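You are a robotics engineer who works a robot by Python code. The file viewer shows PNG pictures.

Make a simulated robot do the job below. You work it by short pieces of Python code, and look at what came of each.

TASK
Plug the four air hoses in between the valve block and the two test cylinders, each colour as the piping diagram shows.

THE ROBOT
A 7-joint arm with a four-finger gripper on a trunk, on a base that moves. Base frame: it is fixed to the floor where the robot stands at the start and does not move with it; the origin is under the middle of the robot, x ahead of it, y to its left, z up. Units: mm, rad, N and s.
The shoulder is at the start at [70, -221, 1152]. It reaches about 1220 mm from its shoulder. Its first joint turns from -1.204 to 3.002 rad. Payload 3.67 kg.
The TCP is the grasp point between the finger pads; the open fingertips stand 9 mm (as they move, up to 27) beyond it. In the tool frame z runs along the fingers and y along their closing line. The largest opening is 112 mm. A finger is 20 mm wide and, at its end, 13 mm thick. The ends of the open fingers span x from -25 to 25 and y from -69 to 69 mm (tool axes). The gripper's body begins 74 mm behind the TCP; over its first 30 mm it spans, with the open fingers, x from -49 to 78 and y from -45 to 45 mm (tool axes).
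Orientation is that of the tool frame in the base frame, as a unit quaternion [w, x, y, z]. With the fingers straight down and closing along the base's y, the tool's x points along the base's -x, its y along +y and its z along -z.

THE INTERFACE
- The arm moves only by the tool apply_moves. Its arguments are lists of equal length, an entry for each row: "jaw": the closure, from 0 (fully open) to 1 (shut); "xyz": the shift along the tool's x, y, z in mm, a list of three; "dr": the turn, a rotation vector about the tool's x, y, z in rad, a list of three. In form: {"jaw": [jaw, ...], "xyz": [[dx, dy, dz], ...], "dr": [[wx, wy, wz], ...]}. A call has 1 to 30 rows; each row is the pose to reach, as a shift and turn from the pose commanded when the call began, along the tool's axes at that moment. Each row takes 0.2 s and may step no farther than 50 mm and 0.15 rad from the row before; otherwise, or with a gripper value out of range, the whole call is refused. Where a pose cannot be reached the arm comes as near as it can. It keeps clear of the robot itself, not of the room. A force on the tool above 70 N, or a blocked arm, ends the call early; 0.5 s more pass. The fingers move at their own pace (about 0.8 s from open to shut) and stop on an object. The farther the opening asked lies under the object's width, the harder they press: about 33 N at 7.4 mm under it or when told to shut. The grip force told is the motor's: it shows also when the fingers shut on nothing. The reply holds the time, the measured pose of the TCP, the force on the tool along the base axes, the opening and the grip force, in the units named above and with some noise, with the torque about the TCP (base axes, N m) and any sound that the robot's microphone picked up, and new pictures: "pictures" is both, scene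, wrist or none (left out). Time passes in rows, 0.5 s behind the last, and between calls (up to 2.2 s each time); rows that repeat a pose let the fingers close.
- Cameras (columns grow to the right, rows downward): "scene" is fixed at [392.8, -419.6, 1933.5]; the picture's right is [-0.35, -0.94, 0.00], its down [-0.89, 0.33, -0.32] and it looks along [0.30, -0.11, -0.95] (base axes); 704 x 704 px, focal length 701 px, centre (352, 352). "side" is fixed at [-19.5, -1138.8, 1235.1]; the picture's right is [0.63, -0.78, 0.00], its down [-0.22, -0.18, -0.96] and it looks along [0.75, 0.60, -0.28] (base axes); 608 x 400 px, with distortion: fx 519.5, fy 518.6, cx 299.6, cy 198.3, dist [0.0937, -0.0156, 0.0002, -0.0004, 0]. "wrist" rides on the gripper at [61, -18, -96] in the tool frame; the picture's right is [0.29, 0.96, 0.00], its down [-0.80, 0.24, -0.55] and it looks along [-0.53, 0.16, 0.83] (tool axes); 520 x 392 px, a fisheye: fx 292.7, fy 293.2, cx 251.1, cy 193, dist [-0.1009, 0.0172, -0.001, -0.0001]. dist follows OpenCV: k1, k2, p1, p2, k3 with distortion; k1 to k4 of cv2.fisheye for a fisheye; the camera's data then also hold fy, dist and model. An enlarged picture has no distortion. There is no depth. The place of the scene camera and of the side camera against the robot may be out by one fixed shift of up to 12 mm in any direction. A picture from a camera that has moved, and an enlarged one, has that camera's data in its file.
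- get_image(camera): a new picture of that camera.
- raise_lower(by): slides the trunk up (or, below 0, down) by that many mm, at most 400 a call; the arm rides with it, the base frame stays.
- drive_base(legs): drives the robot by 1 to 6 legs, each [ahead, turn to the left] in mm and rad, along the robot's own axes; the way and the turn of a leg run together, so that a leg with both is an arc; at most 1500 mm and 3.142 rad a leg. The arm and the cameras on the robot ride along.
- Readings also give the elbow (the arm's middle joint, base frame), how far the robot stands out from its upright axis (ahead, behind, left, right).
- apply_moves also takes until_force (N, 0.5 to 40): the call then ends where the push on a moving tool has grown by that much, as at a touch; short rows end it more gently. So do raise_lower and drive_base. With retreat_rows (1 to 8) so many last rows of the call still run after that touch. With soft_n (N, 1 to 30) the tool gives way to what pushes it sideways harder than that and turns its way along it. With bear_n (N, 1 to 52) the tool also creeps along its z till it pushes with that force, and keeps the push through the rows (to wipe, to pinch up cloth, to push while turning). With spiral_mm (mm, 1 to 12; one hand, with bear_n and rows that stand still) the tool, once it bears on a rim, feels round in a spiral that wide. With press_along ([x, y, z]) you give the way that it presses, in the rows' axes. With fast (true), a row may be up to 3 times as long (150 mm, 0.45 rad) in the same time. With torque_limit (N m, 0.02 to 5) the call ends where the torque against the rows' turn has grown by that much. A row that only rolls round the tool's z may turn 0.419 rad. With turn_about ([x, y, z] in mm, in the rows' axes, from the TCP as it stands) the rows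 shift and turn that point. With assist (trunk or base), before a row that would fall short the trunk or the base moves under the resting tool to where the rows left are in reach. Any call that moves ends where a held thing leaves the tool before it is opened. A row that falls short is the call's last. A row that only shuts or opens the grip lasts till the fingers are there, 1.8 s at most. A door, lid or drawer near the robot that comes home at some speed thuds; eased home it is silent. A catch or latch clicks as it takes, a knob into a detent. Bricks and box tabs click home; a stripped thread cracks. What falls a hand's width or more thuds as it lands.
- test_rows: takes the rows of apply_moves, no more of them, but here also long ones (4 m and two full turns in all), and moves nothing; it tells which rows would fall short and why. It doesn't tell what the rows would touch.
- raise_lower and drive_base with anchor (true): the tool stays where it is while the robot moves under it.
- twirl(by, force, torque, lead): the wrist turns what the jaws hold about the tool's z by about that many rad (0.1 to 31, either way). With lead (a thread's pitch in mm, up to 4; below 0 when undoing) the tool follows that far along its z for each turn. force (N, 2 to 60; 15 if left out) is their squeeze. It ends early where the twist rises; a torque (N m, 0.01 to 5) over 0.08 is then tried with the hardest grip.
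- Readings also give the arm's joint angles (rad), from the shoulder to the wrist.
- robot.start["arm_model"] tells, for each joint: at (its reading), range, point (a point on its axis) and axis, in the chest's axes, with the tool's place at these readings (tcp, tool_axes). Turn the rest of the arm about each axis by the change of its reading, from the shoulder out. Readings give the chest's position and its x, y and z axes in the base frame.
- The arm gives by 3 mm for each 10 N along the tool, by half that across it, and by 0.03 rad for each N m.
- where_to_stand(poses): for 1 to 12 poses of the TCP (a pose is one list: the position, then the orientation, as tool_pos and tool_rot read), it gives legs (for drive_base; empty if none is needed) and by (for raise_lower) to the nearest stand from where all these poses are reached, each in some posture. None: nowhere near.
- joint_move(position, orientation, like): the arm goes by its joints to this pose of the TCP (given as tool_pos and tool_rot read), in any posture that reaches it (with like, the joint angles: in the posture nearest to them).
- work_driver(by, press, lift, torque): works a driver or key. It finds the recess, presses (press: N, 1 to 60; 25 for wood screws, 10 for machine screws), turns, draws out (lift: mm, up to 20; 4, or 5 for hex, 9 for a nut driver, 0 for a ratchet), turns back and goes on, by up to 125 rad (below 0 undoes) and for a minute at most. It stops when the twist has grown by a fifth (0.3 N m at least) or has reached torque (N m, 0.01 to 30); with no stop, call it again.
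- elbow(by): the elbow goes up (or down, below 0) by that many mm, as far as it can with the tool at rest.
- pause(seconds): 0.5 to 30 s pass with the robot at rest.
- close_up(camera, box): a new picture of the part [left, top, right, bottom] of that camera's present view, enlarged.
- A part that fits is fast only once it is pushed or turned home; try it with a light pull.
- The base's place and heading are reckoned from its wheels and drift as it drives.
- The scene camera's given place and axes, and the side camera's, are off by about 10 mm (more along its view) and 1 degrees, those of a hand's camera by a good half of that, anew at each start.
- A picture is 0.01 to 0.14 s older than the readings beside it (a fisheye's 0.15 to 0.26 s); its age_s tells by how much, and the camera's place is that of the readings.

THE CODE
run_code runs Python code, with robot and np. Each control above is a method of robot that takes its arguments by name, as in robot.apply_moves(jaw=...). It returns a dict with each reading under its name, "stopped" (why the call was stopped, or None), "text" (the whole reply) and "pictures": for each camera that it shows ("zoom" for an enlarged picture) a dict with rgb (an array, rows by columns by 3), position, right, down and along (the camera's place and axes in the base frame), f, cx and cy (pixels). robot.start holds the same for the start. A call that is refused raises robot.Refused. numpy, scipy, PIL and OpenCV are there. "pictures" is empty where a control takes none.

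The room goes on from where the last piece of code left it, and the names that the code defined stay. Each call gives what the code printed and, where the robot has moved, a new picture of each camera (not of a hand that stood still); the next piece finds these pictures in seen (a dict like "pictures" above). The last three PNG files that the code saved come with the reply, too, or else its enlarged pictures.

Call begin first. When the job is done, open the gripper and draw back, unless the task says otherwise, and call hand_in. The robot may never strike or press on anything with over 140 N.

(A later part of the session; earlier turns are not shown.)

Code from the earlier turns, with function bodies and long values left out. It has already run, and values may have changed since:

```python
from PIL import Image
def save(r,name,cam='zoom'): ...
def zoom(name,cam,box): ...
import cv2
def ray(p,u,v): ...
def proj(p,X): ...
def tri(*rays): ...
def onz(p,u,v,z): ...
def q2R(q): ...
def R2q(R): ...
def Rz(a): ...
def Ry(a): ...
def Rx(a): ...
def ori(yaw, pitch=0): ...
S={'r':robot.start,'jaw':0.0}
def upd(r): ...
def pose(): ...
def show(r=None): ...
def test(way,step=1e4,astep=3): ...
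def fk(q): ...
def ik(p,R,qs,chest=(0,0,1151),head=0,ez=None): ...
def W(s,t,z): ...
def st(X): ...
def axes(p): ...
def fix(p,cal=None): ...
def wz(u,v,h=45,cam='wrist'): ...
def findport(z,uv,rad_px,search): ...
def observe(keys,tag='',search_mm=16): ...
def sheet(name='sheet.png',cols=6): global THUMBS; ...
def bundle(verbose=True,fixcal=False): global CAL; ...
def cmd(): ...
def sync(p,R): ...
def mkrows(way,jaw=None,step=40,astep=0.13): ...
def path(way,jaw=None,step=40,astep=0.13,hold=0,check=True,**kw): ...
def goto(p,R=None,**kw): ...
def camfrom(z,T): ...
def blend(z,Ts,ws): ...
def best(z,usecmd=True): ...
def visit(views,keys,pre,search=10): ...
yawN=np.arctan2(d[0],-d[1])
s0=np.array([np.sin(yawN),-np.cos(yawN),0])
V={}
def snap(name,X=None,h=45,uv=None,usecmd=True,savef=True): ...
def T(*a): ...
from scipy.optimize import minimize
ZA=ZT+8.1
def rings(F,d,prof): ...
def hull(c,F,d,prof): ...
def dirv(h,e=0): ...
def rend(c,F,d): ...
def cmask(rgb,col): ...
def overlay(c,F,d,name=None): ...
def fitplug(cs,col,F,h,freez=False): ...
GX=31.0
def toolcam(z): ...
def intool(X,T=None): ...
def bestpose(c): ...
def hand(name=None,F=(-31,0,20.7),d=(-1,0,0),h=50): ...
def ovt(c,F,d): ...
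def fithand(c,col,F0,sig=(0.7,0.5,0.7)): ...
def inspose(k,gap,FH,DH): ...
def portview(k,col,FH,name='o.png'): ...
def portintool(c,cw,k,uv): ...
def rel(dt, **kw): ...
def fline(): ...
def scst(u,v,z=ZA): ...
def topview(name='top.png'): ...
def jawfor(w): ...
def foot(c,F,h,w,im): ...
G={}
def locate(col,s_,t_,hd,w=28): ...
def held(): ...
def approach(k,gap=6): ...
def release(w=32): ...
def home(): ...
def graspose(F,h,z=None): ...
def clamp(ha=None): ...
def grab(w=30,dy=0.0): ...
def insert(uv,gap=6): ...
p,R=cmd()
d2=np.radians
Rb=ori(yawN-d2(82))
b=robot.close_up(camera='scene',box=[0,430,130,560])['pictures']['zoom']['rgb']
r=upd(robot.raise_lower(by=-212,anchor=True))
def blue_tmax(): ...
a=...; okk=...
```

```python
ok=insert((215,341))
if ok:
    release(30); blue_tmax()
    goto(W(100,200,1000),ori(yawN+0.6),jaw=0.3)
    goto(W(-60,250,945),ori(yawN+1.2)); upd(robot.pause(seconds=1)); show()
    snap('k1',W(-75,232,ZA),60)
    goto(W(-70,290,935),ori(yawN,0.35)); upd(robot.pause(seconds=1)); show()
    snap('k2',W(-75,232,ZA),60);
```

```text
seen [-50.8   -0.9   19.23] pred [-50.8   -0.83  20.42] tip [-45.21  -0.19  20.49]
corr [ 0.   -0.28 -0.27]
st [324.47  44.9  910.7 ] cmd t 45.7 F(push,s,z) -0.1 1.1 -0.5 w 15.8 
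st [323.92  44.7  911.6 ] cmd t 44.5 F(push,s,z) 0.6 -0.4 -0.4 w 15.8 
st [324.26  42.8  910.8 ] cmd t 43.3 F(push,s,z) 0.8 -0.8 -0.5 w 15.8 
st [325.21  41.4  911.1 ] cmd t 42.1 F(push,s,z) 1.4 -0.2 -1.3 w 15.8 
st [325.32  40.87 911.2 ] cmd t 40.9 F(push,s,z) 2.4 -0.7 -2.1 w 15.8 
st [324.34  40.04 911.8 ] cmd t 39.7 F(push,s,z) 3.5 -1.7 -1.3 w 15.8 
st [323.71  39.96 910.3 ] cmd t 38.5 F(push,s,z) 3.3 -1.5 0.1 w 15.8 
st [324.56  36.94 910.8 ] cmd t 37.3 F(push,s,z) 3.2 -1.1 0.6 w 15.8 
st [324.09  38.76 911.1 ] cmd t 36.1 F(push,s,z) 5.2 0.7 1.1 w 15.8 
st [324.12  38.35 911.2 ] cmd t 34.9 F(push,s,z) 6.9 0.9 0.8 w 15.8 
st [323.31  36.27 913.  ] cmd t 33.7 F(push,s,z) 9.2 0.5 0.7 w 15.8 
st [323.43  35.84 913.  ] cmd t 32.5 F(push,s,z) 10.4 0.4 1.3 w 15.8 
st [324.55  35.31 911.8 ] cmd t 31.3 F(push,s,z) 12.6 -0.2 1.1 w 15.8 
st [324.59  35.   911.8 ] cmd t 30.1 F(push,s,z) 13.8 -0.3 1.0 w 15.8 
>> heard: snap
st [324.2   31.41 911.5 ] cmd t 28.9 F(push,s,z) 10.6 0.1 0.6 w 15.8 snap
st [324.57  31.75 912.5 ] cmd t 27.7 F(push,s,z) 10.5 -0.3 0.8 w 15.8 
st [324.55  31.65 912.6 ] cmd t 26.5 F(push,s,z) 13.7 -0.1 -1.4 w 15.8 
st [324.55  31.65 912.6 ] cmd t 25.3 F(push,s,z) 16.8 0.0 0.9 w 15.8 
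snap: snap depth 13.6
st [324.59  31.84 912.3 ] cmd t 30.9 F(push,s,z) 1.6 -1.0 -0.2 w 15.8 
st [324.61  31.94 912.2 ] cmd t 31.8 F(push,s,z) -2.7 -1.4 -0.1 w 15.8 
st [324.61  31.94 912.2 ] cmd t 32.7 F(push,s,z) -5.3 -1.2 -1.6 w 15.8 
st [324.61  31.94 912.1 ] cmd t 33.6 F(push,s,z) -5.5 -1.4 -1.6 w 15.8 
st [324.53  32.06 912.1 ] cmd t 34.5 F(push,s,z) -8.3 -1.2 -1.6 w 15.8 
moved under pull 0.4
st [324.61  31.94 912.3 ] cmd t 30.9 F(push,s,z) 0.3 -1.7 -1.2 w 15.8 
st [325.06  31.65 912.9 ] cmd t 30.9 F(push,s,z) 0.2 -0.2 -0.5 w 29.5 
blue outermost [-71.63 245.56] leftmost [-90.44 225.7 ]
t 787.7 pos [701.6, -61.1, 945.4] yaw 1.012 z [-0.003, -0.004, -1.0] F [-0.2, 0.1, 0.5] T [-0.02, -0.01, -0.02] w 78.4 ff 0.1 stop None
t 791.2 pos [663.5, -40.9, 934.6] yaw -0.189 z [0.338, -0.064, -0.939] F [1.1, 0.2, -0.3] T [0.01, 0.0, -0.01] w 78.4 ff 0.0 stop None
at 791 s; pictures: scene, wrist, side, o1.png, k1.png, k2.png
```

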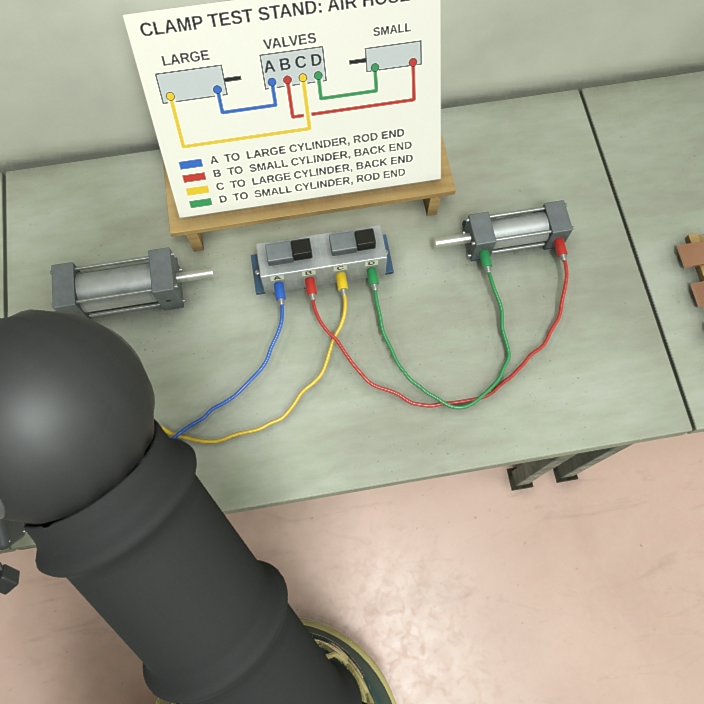

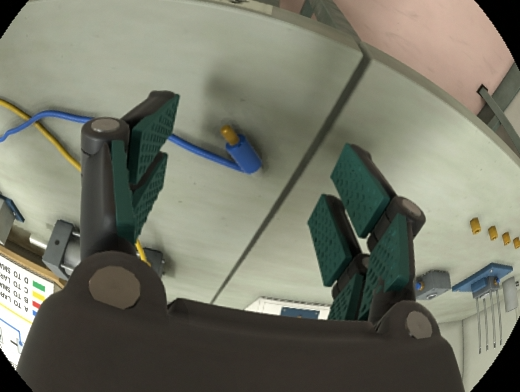

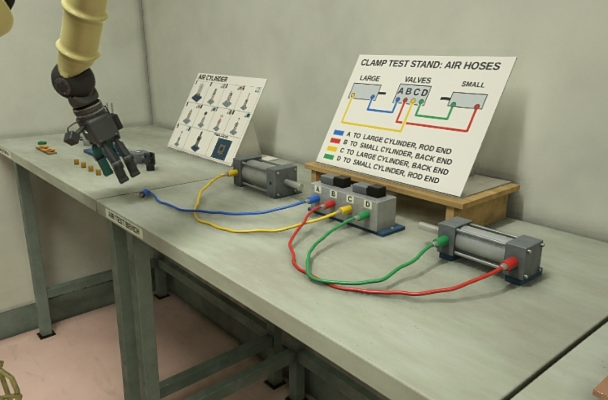

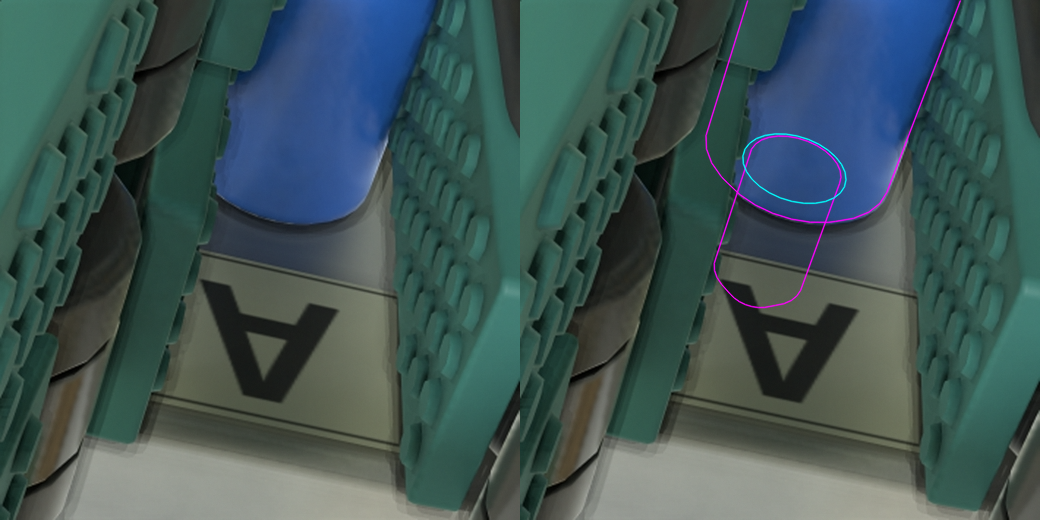

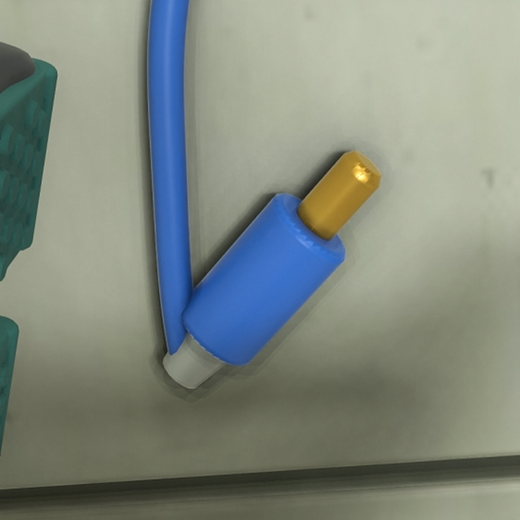

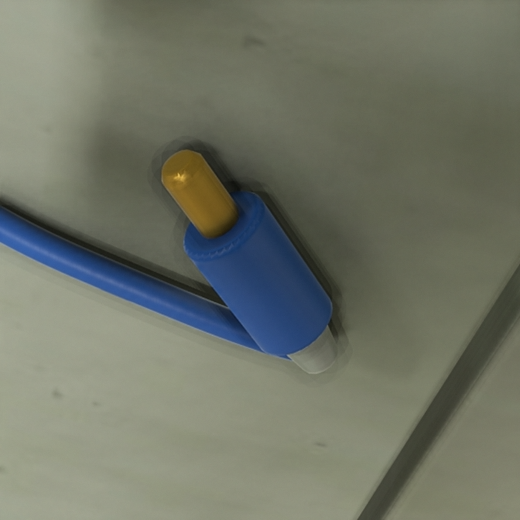

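```python
print(S['r']['joint angles'],S['r']['elbow'],S['r']['chest position'])
tipX,e=T(('k1',364,168),('k2',181,174));print(st(tipX),e)
bk,e=T(('k1',180,378),('k2',320,362));print(st(bk),e)
d=(tipX-bk)/np.linalg.norm(tipX-bk); print(np.linalg.norm(tipX-bk),np.degrees(np.arctan2(d[1],d[0])-yawN),np.degrees(np.arcsin(d[2])))
def fit5(cs,col,F,h,e):
    ms=[cv2.GaussianBlur(cmask(c['rgb'],col).astype(np.float32),(0,0),2)*2-1 for c in cs]
    def cost(x):
        d=dirv(x[3]/30,x[4]/30)
        return -sum((m*(rend(c,x[:3]+14*d,d)>0)).sum()/c['f']**2 for c,m in zip(cs,ms))*1e3
    x=np.r_[F-14*dirv(h,e),h*30,e*30]
    for st_ in (1.5,0.5):
        x=minimize(cost,x,method='Nelder-Mead',options=dict(initial_simplex=np.vstack([x,x+st_*np.eye(5)]),xatol=0.03,fatol=1e-3,maxfev=500)).x
    d=dirv(x[3]/30,x[4]/30); return x[:3]+14*d,x[3]/30,x[4]/30
Fk,hk,ek=fit5([V['k1'],V['k2']],'blue',tipX-14*d,np.arctan2(d[1],d[0]),np.arcsin(d[2]))
print(st(Fk),np.degrees(hk-yawN),np.degrees(ek))
Image.fromarray(np.hstack([overlay(V[n],Fk,dirv(hk,ek)) for n in ['k1','k2']])).save('o.png')
```

```text
[2.402, -0.227, 0.908, 2.119, -1.477, -0.696, 2.15] [542.9, -303.4, 1531.9] [138.6, -156.9, 1179.3]
[-56.31 250.21 859.3 ] [0.08, 0.08]
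[-91.97 213.52 859.75] [0.44, 0.44]
51.16697234851636 -135.82257995799745 -0.5049511081054655
[-65.41 240.86 858.38] -136.78458204902003 -1.1494379997219981
at 791 s; pictures: o.png
```

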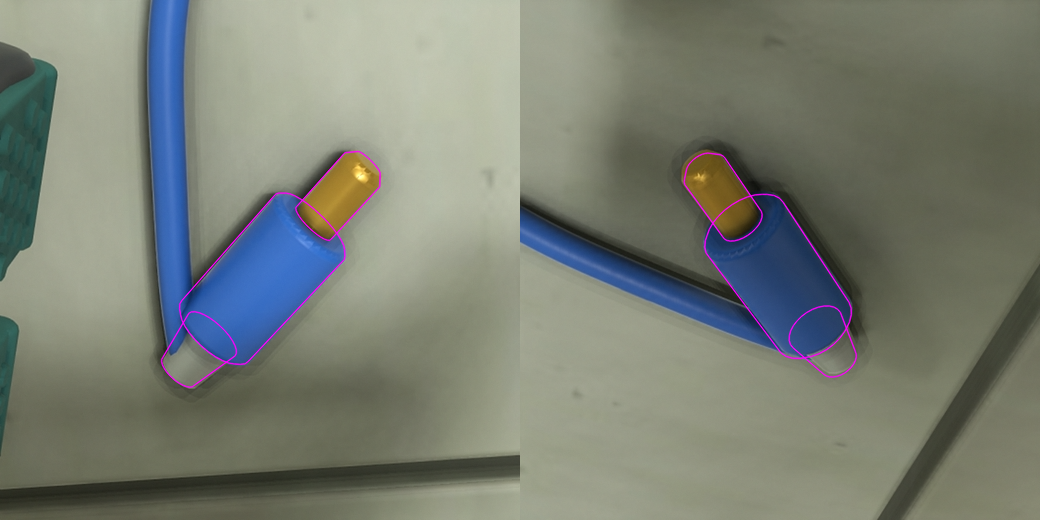

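```python
hk=yawN+d2(223.5); dk=dirv(hk); Fk[2]=ZA
pl=Fk+23*dk
goto(W(-60,260,975),ori(yawN+0.6))
goto(np.r_[pl[:2],970],ori(yawN+2.2)); goto(np.r_[pl[:2],960],ori(hk)); print(S['r']['joint angles'],S['r']['elbow'])
goto(np.r_[pl[:2],920],ori(hk),jaw=0.45); upd(robot.pause(seconds=0.8))
c=snap('b',Fk-10*dk,70,savef=False); F2,h2=fitplug([c],'blue',Fk,hk); print(st(F2),np.degrees(h2-yawN))
im=overlay(c,F2,dirv(h2)); foot(c,F2+(16+GX)*dirv(h2),h2,21,im); Image.fromarray(im).save('o.png')
```

```text
[1.857, 0.18, 1.307, 1.974, -1.384, -1.272, -2.15] [653.7, -529.4, 1315.9]
[-64.71 240.25 858.5 ] 223.41691989350176
at 801 s; pictures: scene, wrist, side, o.png
```

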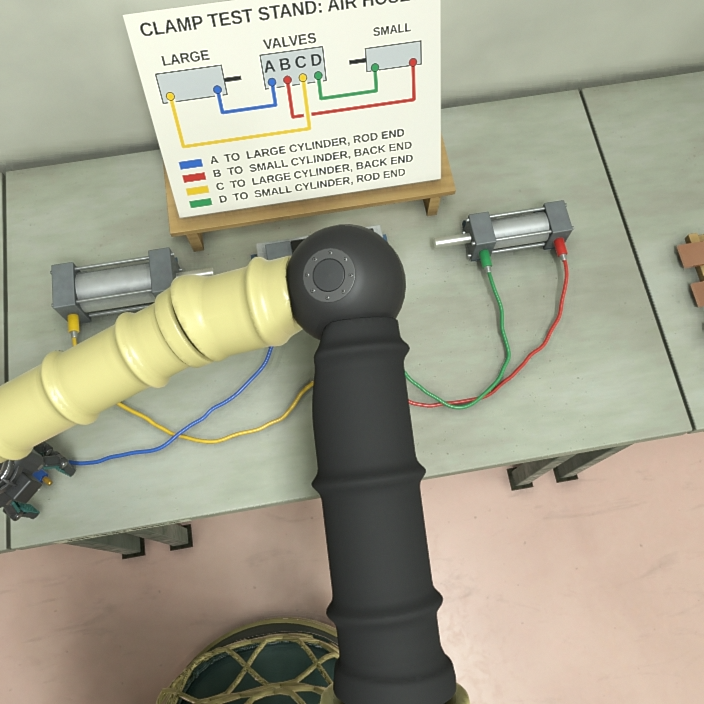

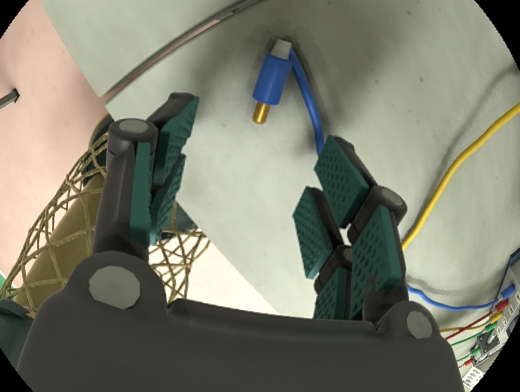

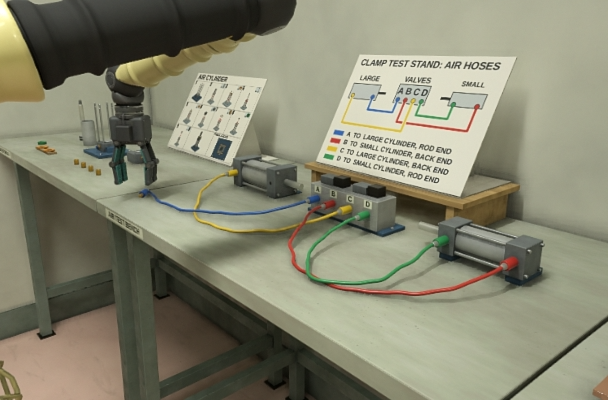

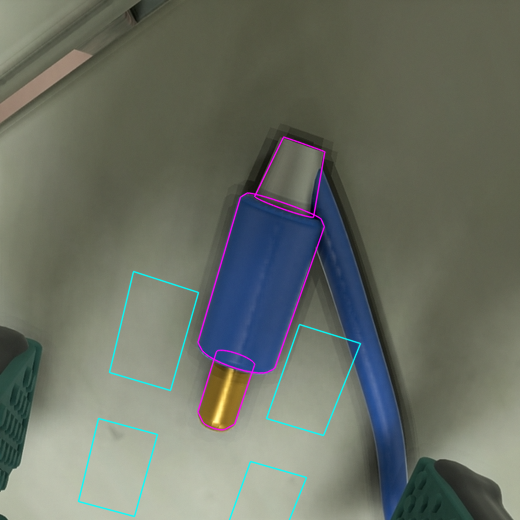

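```python
Fk=(Fk+F2)/2; R=ori(hk)
pl=Fk+24*dk; pg=Fk+15*dk
goto(np.r_[pl[:2],898],R,jaw=jawfor(22),step=10,hold=3)
r=goto(np.r_[pl[:2],879.4],R,step=4,until_force=4); show()
assert not r['stopped']
r=goto(np.r_[pg[:2],879.4],R,step=2,until_force=4); show()
def wv(box=(150,10,370,230)): return robot.close_up(camera='wrist',box=list(box))['pictures']['zoom']['rgb']
upd(robot.pause(seconds=0.5)); a=wv()
goto(cmd()[0],R,jaw=1.0,hold=4); show(); held()
goto(cmd()[0]+[0,0,5],R,step=2,hold=2); held(); b=wv()
apex=Fk-38*dk; apex[2]=884.4
def about(hd,ap=None,**kw):
    ap=apex if ap is None else ap
    h0=S.get('hd',223.5); n=max(1,int(abs(hd-h0)/10)); way=[]
    for x in np.linspace(h0,hd,n+1)[1:]:
        hh=yawN+d2(x); way.append((ap+53*dirv(hh),ori(hh)))
    S['hd']=hd; return path(way,step=6,astep=0.1,**kw)
S['hd']=223.5
about(163); upd(robot.pause(seconds=0.6)); show(); held(); c_=wv()
Image.fromarray(np.hstack([a,b,c_])).save('o.png')
```

```text
t 803.4 pos [691.4, -69.2, 879.3] yaw -2.574 z [-0.004, -0.001, -1.0] F [0.9, 0.1, -0.2] T [-0.01, 0.0, 0.0] w 22.6 ff 0.0 stop None
t 804.9 pos [699.1, -66.1, 879.2] yaw -2.574 z [-0.004, -0.001, -1.0] F [0.3, -0.3, -0.6] T [-0.02, -0.01, -0.04] w 22.6 ff 0.1 stop None
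t 806.8 pos [699.2, -66.3, 879.2] yaw -2.574 z [-0.004, -0.001, -1.0] F [0.1, -0.7, -0.4] T [-0.02, 0.01, 0.0] w 16.5 ff 32.7 stop None
t 811.4 pos [695.1, -10.5, 882.9] yaw 2.653 z [-0.001, 0.002, -1.0] F [0.0, 0.0, -0.8] T [-0.05, 0.01, 0.0] w 16.5 ff 32.4 stop None
at 811 s; pictures: scene, wrist, side, o.png
```

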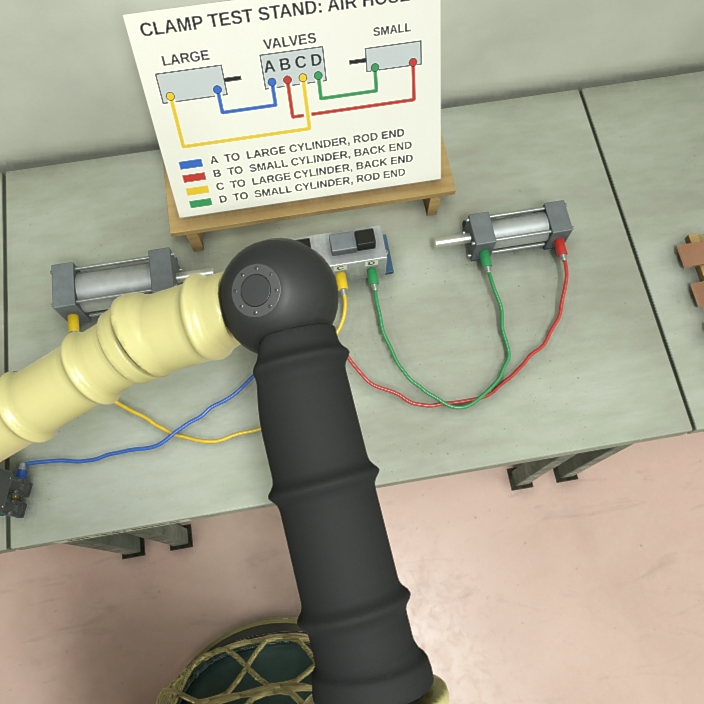

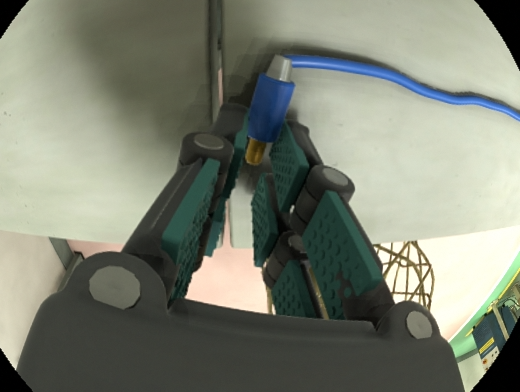

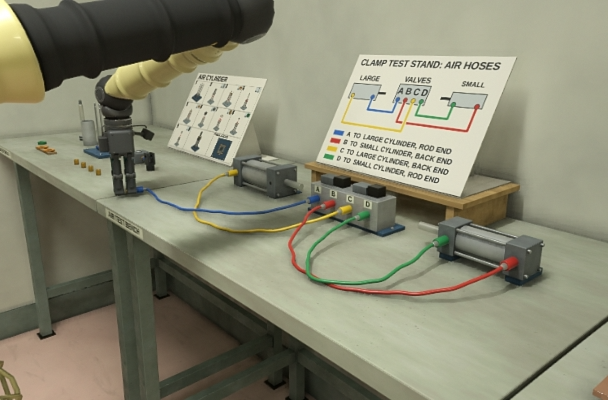

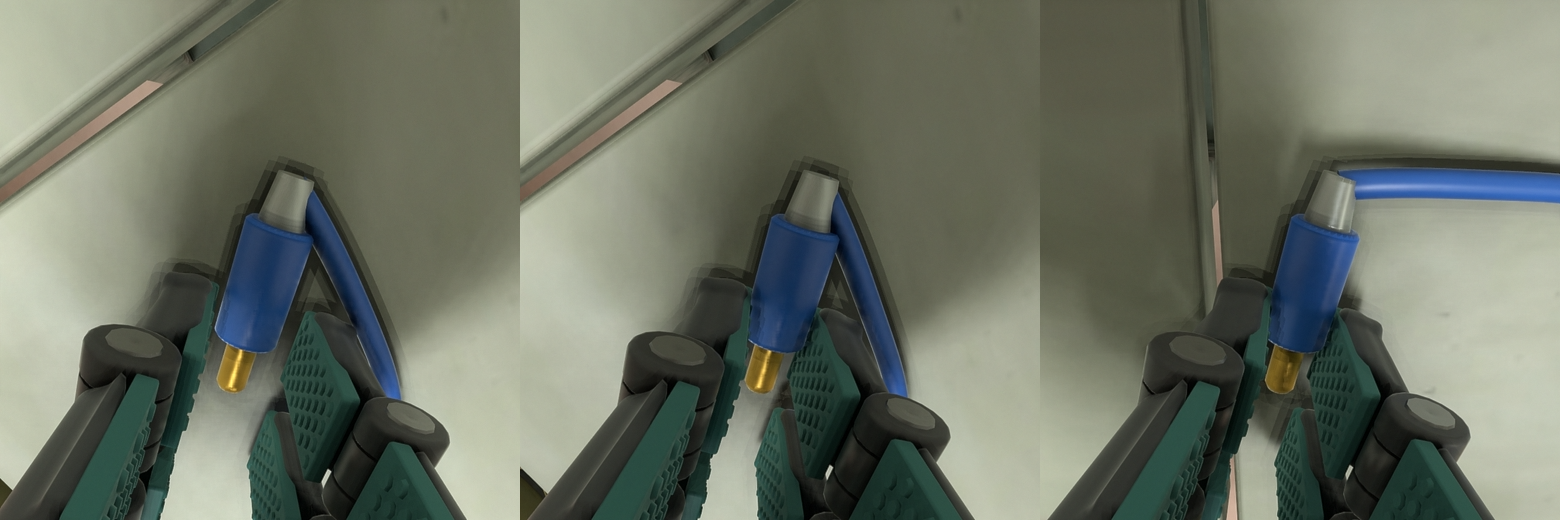

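```python
about(88); upd(robot.pause(seconds=0.6)); show(); held(); a=wv()
r=goto(np.r_[cmd()[0][:2],879.6],step=1.5,until_force=3); show()
goto(cmd()[0],jaw=jawfor(21),hold=2); goto(cmd()[0],jaw=jawfor(34),hold=2); upd(robot.pause(seconds=1)); b=wv()
goto(cmd()[0]+[0,0,50],step=8)
Image.fromarray(np.hstack([a,b])).save('o2.png')
sa=st(apex-24*(-dirv(yawN+d2(88))))
print(sa)
sync(cmd()[0]+[0,0,15],cmd()[1])
locate('blue',sa[0],sa[1],88,30)
```

```text
t 815.2 pos [754.9, 15.6, 883.9] yaw 1.348 z [0.001, -0.002, -1.0] F [-0.1, -0.4, -0.2] T [0.0, -0.02, 0.0] w 16.5 ff 32.6 stop None
t 816.4 pos [756.1, 15.7, 880.1] yaw 1.348 z [-0.002, -0.001, -1.0] F [0.6, 0.0, -0.4] T [0.02, 0.03, 0.01] w 16.5 ff 33.1 stop None
[-115.2   212.15  884.4 ]
[-128.9  213.3  858.5] 89.07875372728924
[-128.1  213.2  858.5] 89.19395801651034
[1.932, 0.033, 1.147, 1.801, -1.278, -1.11, 0.089] [656.1, -453.3, 1353.2]
at 826 s; pictures: scene, wrist, side, o2.png, o.png
```

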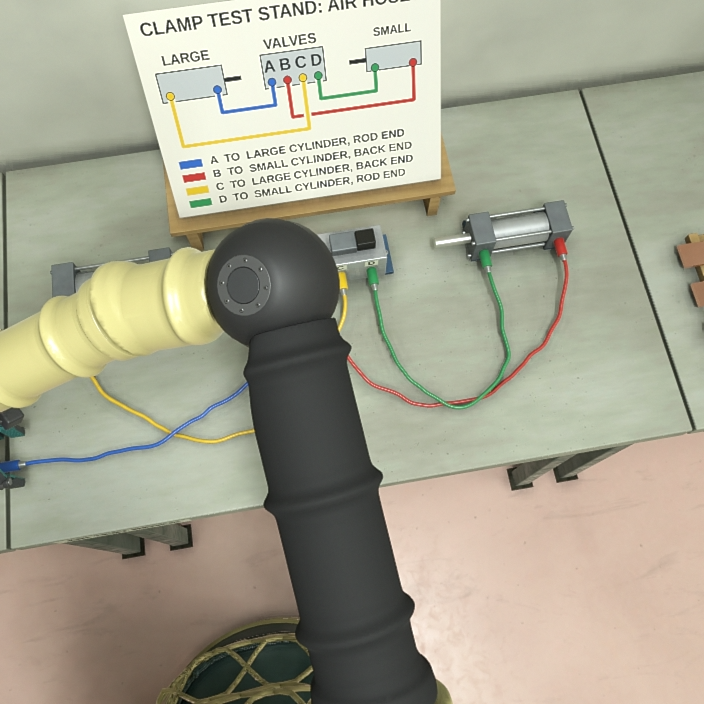

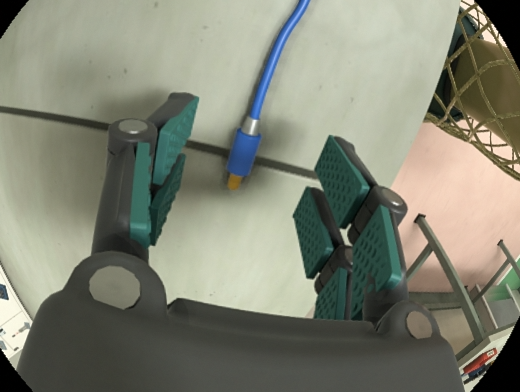

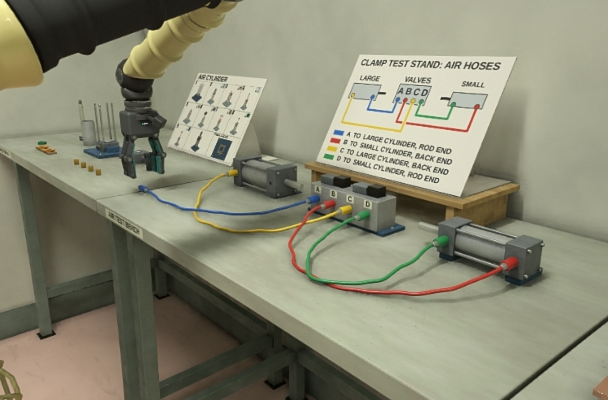

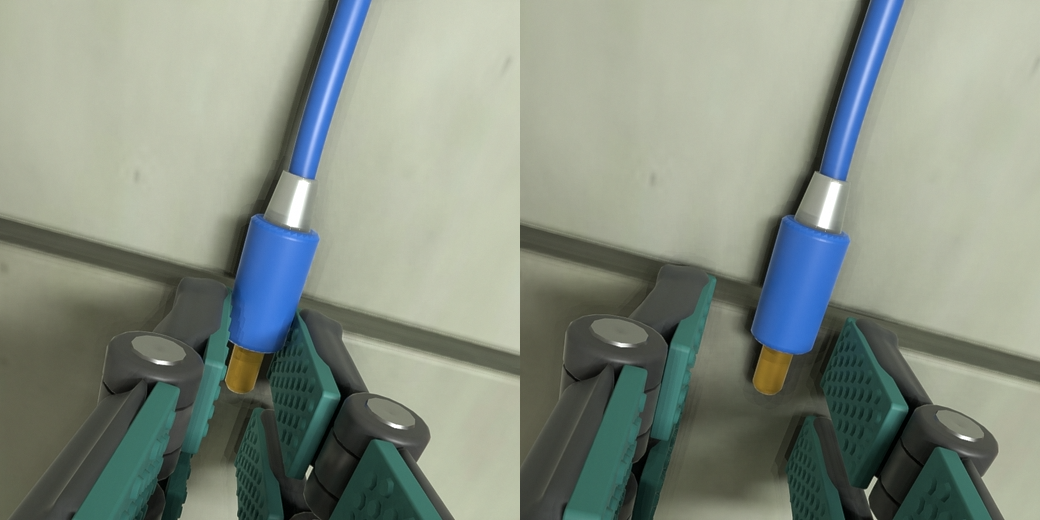

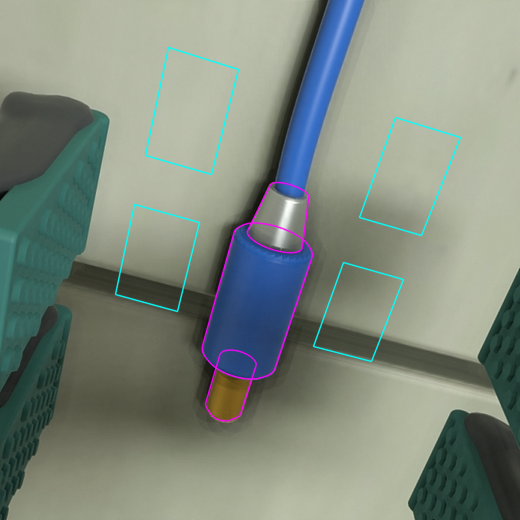

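```python
grab(30)
p,R=cmd()
goto(np.r_[p[:2],900]+3*s0,R,step=5); held()
goto(W(-70,195,950),ori(yawN+d2(80)),step=8); held()
path([(W(10,135,960),ori(yawN+d2(45))),(W(100,95,955),ori(yawN+d2(12))),(W(150,80,935),ori(yawN))],step=10,astep=0.08); show(); held()
goto(W(150,66,915),ori(yawN),step=8); held()
approach('LR')
```

```text
t 829.4 pos [742.6, -28.6, 879.5] yaw 1.363 z [0.001, -0.002, -1.0] F [1.2, 0.0, -0.8] T [-0.03, -0.02, 0.0] w 29.5 ff 0.1 stop None
before closing [-31.21   0.08  21.4 ] [-1.    0.   -0.02]
t 831.3 pos [742.8, -28.7, 879.3] yaw 1.363 z [0.001, -0.002, -1.0] F [-0.3, 0.3, 0.4] T [-0.01, -0.06, 0.01] w 15.5 ff 32.2 stop None
Traceback (most recent call last):
  File "code73", line 2, in <module>
    grab(30)
    ~~~~^^^^
  File "code42", line 22, in grab
    clamp()
    ~~~~~^^
  File "code42", line 10, in clamp
    Image.fromarray(np.hstack([ha['rgb'],hand()['rgb']])).save('o.png'); raise Exception('odd width')
                                                                         ^^^^^^^^^^^^^^^^^^^^^^^^^^^^
Exception: odd width
at 831 s; pictures: scene, wrist, side, o.png
```

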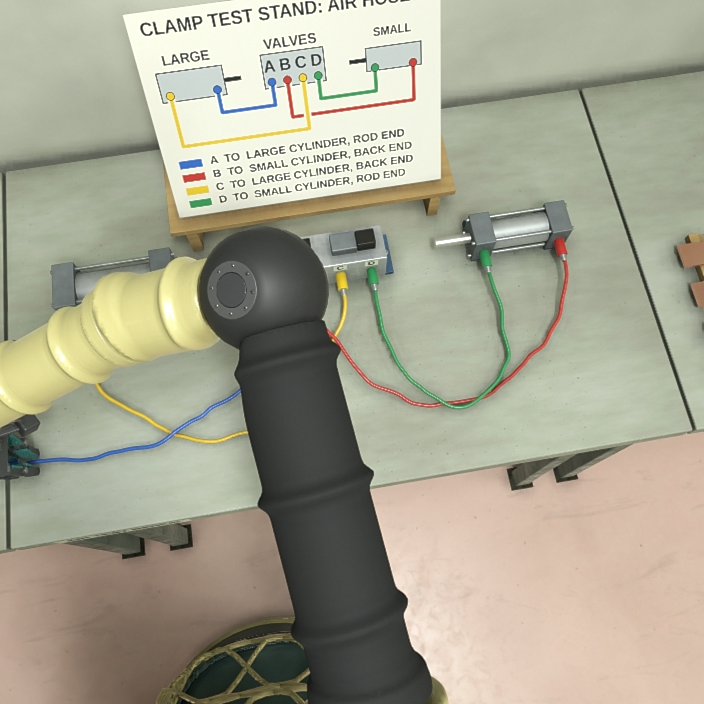

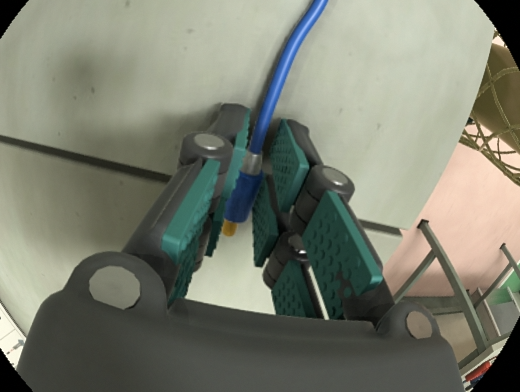

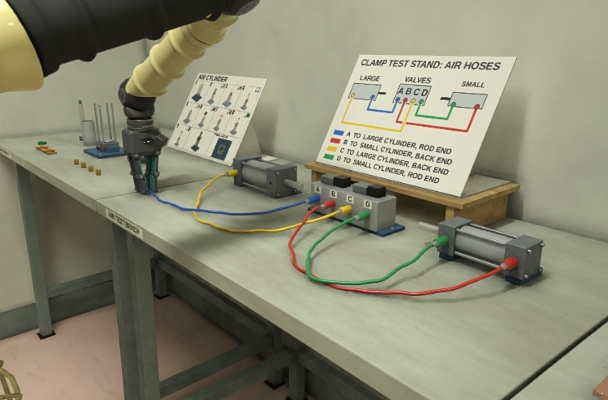

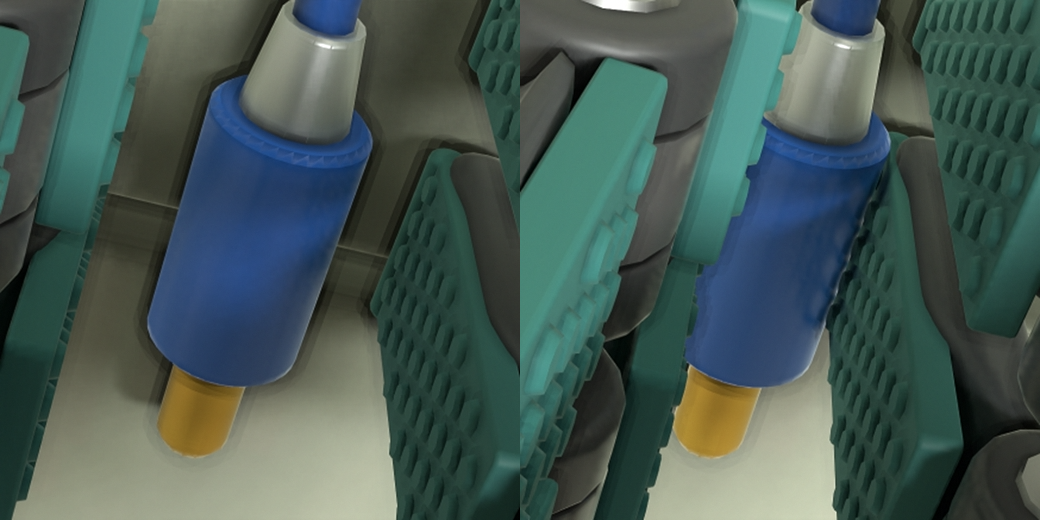

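```python
p,R=cmd()
for dz in (3,8,14):
    goto(p+[0,0,dz],R,step=2,hold=3); held(); print(S['r']['gripper_width'],fithand(hand(),'blue',(-31,-0.2,21)))
G['z0']=21.0
goto(W(-70,195,950),ori(yawN+d2(80)),step=6); held()
path([(W(10,135,960),ori(yawN+d2(45))),(W(100,95,955),ori(yawN+d2(12))),(W(150,80,935),ori(yawN))],step=11,astep=0.08); show(); held()
goto(W(150,66,915),ori(yawN),step=8); held()
approach('LR')
```

```text
15.5 (array([-31.  ,  -0.43,  20.89]), array([-1.  , -0.  , -0.01]))
15.5 (array([-31.12,  -0.41,  20.96]), array([-1.  , -0.  , -0.01]))
15.5 (array([-31.21,  -0.44,  21.1 ]), array([-1.  , -0.01, -0.01]))
t 843.1 pos [829.5, -298.8, 935.1] yaw -0.184 z [0.004, 0.002, -1.0] F [0.5, 0.1, 0.0] T [0.03, -0.02, -0.01] w 15.9 ff 32.8 stop None
in hand [-31.05  -0.42  20.84] [-1.   -0.   -0.01]
t 847.0 pos [857.7, -303.4, 910.9] yaw -0.194 z [0.0, 0.002, -1.0] F [-0.3, 0.7, -0.5] T [0.0, -0.03, 0.0] w 15.4 ff 32.5 stop None
pred centre [225.87 340.06]
at 847 s; pictures: scene, wrist, side, o.png
```

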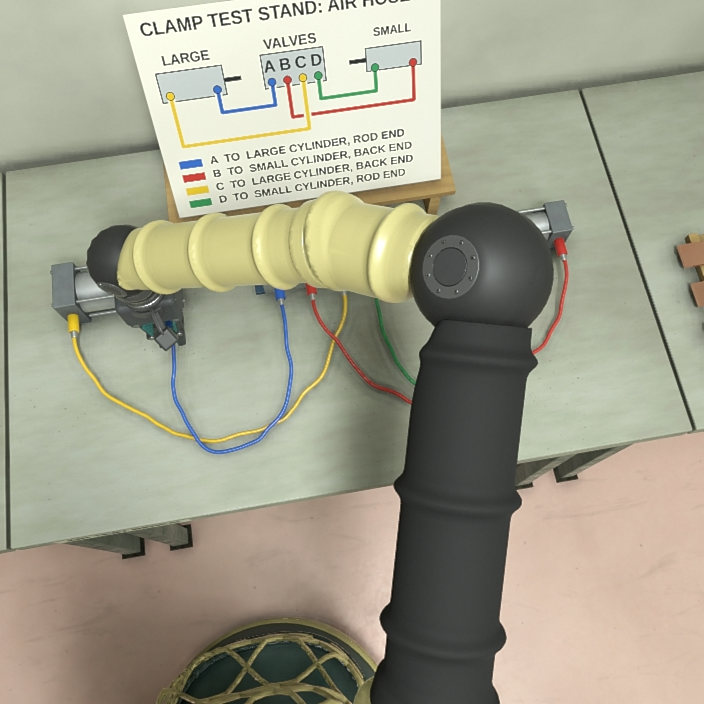

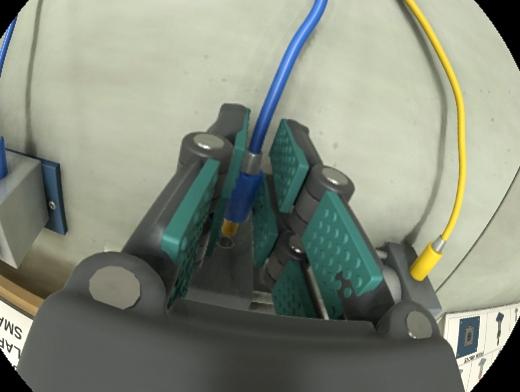

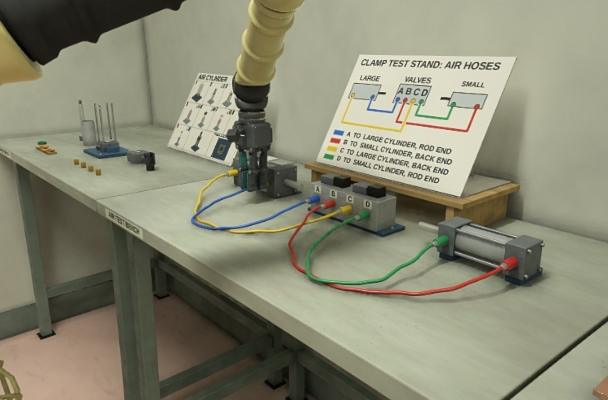

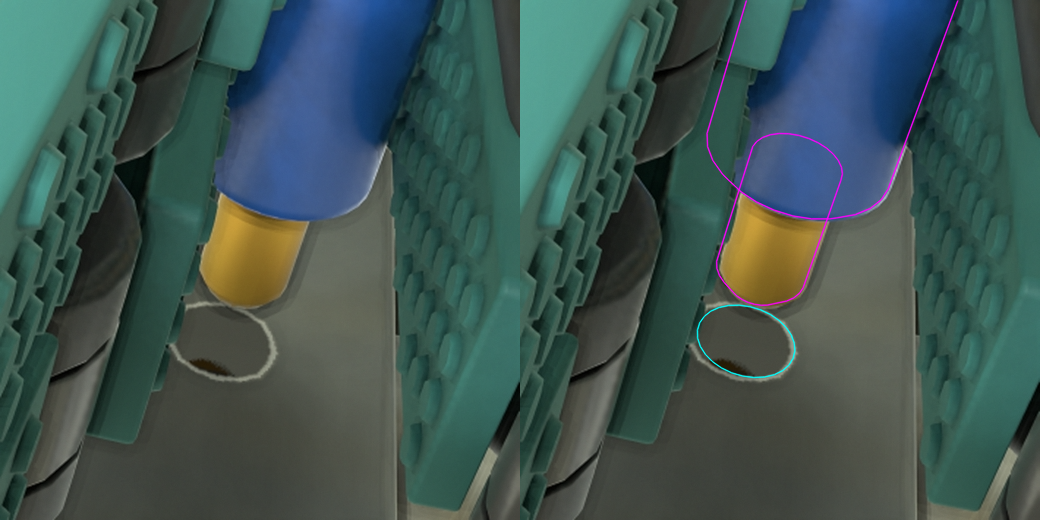

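```python
ok=insert((222,341))
if ok:
    release(32); goto(W(150,120,1010),ori(yawN),jaw=0.0)
    goto(W(760,200,1050),ori(yawN-0.5)); topview()
```

```text
seen [-50.87  -0.26  19.5 ] pred [-50.87   0.08  19.72] tip [-45.04  -0.14  20.66]
corr [ 0.   -0.05 -0.42]
st [150.06  43.65 910.  ] cmd t 45.6 F(push,s,z) -0.4 0.2 0.8 w 15.4 
st [148.64  43.11 911.6 ] cmd t 44.4 F(push,s,z) -0.2 -0.1 -0.1 w 15.4 
st [148.88  44.39 911.9 ] cmd t 43.2 F(push,s,z) 0.4 0.3 -0.1 w 15.4 
st [150.23  41.89 911.8 ] cmd t 42.0 F(push,s,z) 1.0 -0.8 -0.7 w 15.4 
st [149.56  42.12 911.6 ] cmd t 40.8 F(push,s,z) 1.8 0.7 -1.8 w 15.4 
st [148.44  39.99 911.2 ] cmd t 39.6 F(push,s,z) 2.5 1.8 -2.0 w 15.4 
st [148.01  39.87 912.7 ] cmd t 38.4 F(push,s,z) 4.8 1.1 -1.8 w 15.4 
st [148.73  37.29 912.2 ] cmd t 37.2 F(push,s,z) 3.2 1.0 -1.7 w 15.4 
st [149.6   37.02 912.4 ] cmd t 36.0 F(push,s,z) 3.3 1.0 -2.0 w 15.4 
st [149.    36.02 912.  ] cmd t 34.8 F(push,s,z) 5.3 1.4 -1.9 w 15.4 
st [149.67  35.27 912.2 ] cmd t 33.6 F(push,s,z) 7.7 0.8 -1.9 w 15.4 
st [149.71  34.96 912.3 ] cmd t 32.4 F(push,s,z) 8.9 0.5 -1.9 w 15.4 
st [149.11  33.96 911.3 ] cmd t 31.2 F(push,s,z) 11.1 0.5 -1.7 w 15.4 
st [149.15  33.64 912.  ] cmd t 30.0 F(push,s,z) 13.9 0.5 -1.8 w 15.4 
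st [149.51  32.35 911.2 ] cmd t 28.8 F(push,s,z) 10.1 -1.8 -2.6 w 15.4 
>> heard: snap
st [148.73  31.48 911.2 ] cmd t 27.6 F(push,s,z) 10.1 -0.0 -0.3 w 15.4 snap
st [149.59  30.1  911.4 ] cmd t 26.4 F(push,s,z) 11.1 0.6 -2.3 w 15.4 
st [149.59  30.1  911.4 ] cmd t 25.2 F(push,s,z) 16.2 1.1 0.5 w 15.4 
snap: snap depth 14.9
st [149.6  30.2 911.1] cmd t 30.6 F(push,s,z) 1.4 -0.6 -2.6 w 15.4 
st [149.62  30.29 911.  ] cmd t 31.5 F(push,s,z) -2.2 -0.5 -2.2 w 15.4 
st [149.64  30.39 910.9 ] cmd t 32.4 F(push,s,z) -5.2 -0.0 -2.0 w 15.4 
st [150.06  29.9  911.8 ] cmd t 33.3 F(push,s,z) -8.1 -0.3 -1.7 w 15.4 
moved under pull -0.2
st [150.04  29.81 912.  ] cmd t 30.6 F(push,s,z) -0.2 -1.2 -2.0 w 15.4 
st [150.8   30.07 912.  ] cmd t 30.6 F(push,s,z) 0.1 -0.2 -0.4 w 31.9
at 875 s; pictures: scene, wrist, side, o1.png, top.png
```

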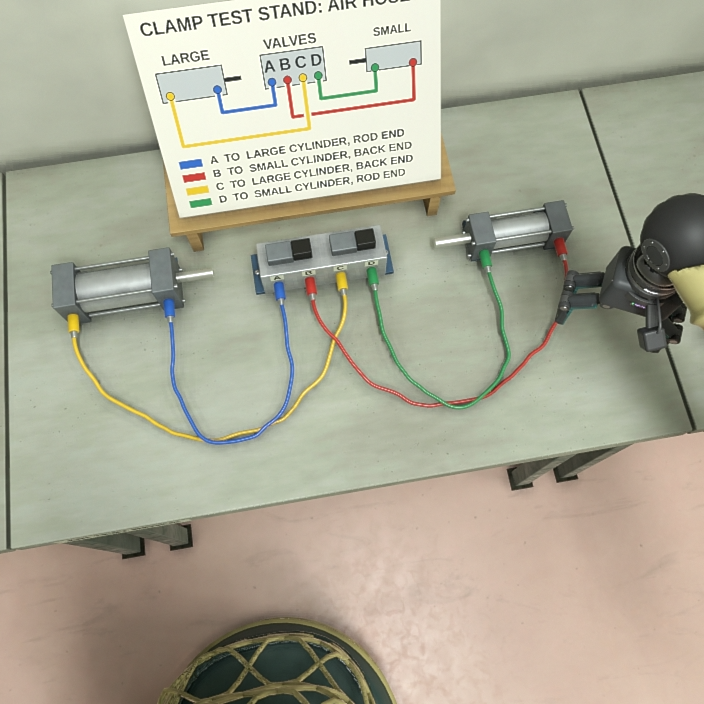

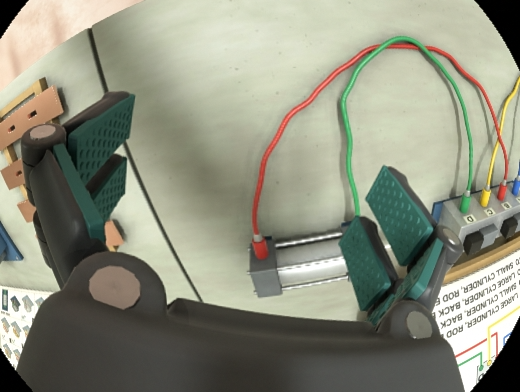

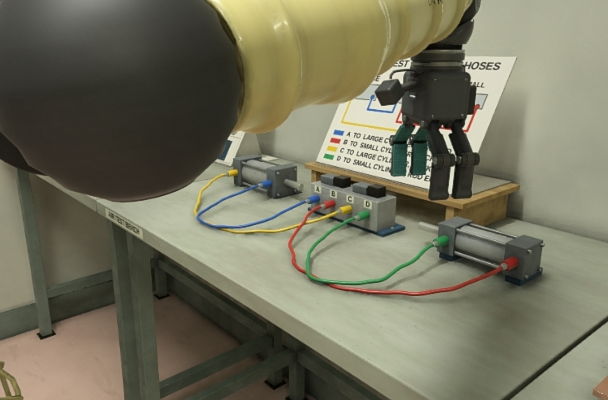

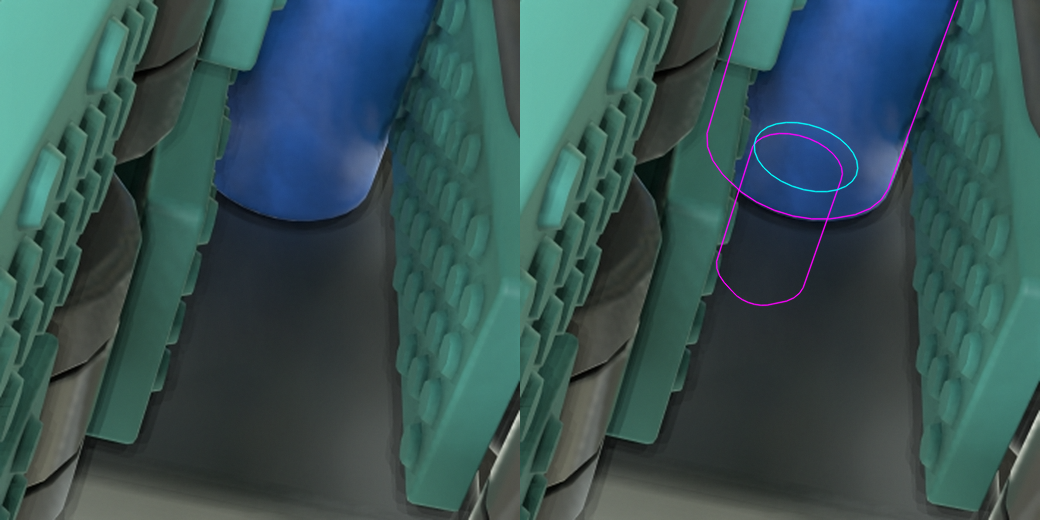

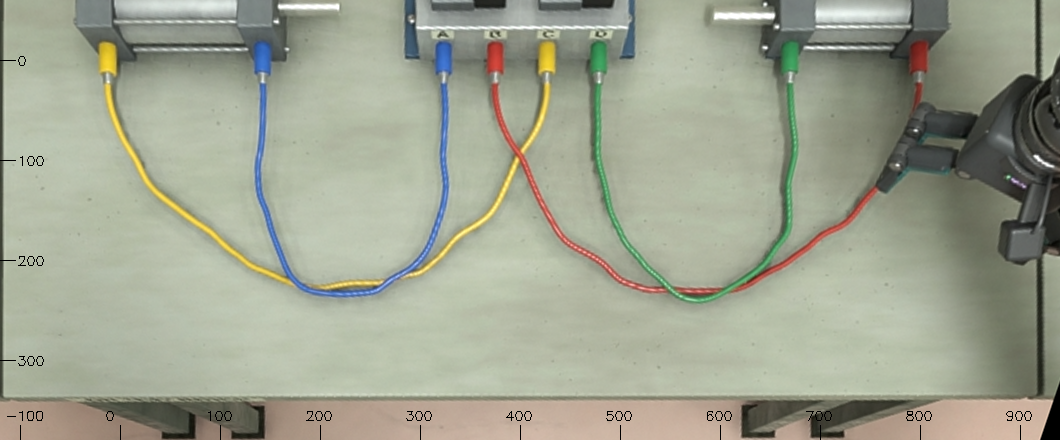

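```python
r=upd(robot.raise_lower(by=150)); S['C']=(cmd()[0]+[0,0,150],cmd()[1])
upd(robot.pause(seconds=5)); show()
def cz(cam,box,size): return cv2.resize(robot.close_up(camera=cam,box=box)['pictures']['zoom']['rgb'],size,interpolation=cv2.INTER_AREA)
Image.fromarray(np.hstack([cz('side',b,(520,340)) for b in ([205,140,315,212],[290,165,400,237],[415,205,555,297])])).save('f1.png')
Image.fromarray(np.hstack([cz('scene',b,(520,520)) for b in ([40,220,220,400],[240,190,410,360],[430,170,610,350])])).save('f2.png')
```

```text
t 882.4 pos [594.7, -869.7, 1201.4] yaw -0.692 z [-0.004, -0.001, -1.0] F [0.2, 0.0, 1.2] T [-0.02, 0.02, 0.03] w 112.0 ff 0.1 stop None
at 882 s; pictures: scene, wrist, side, f1.png, f2.png
```

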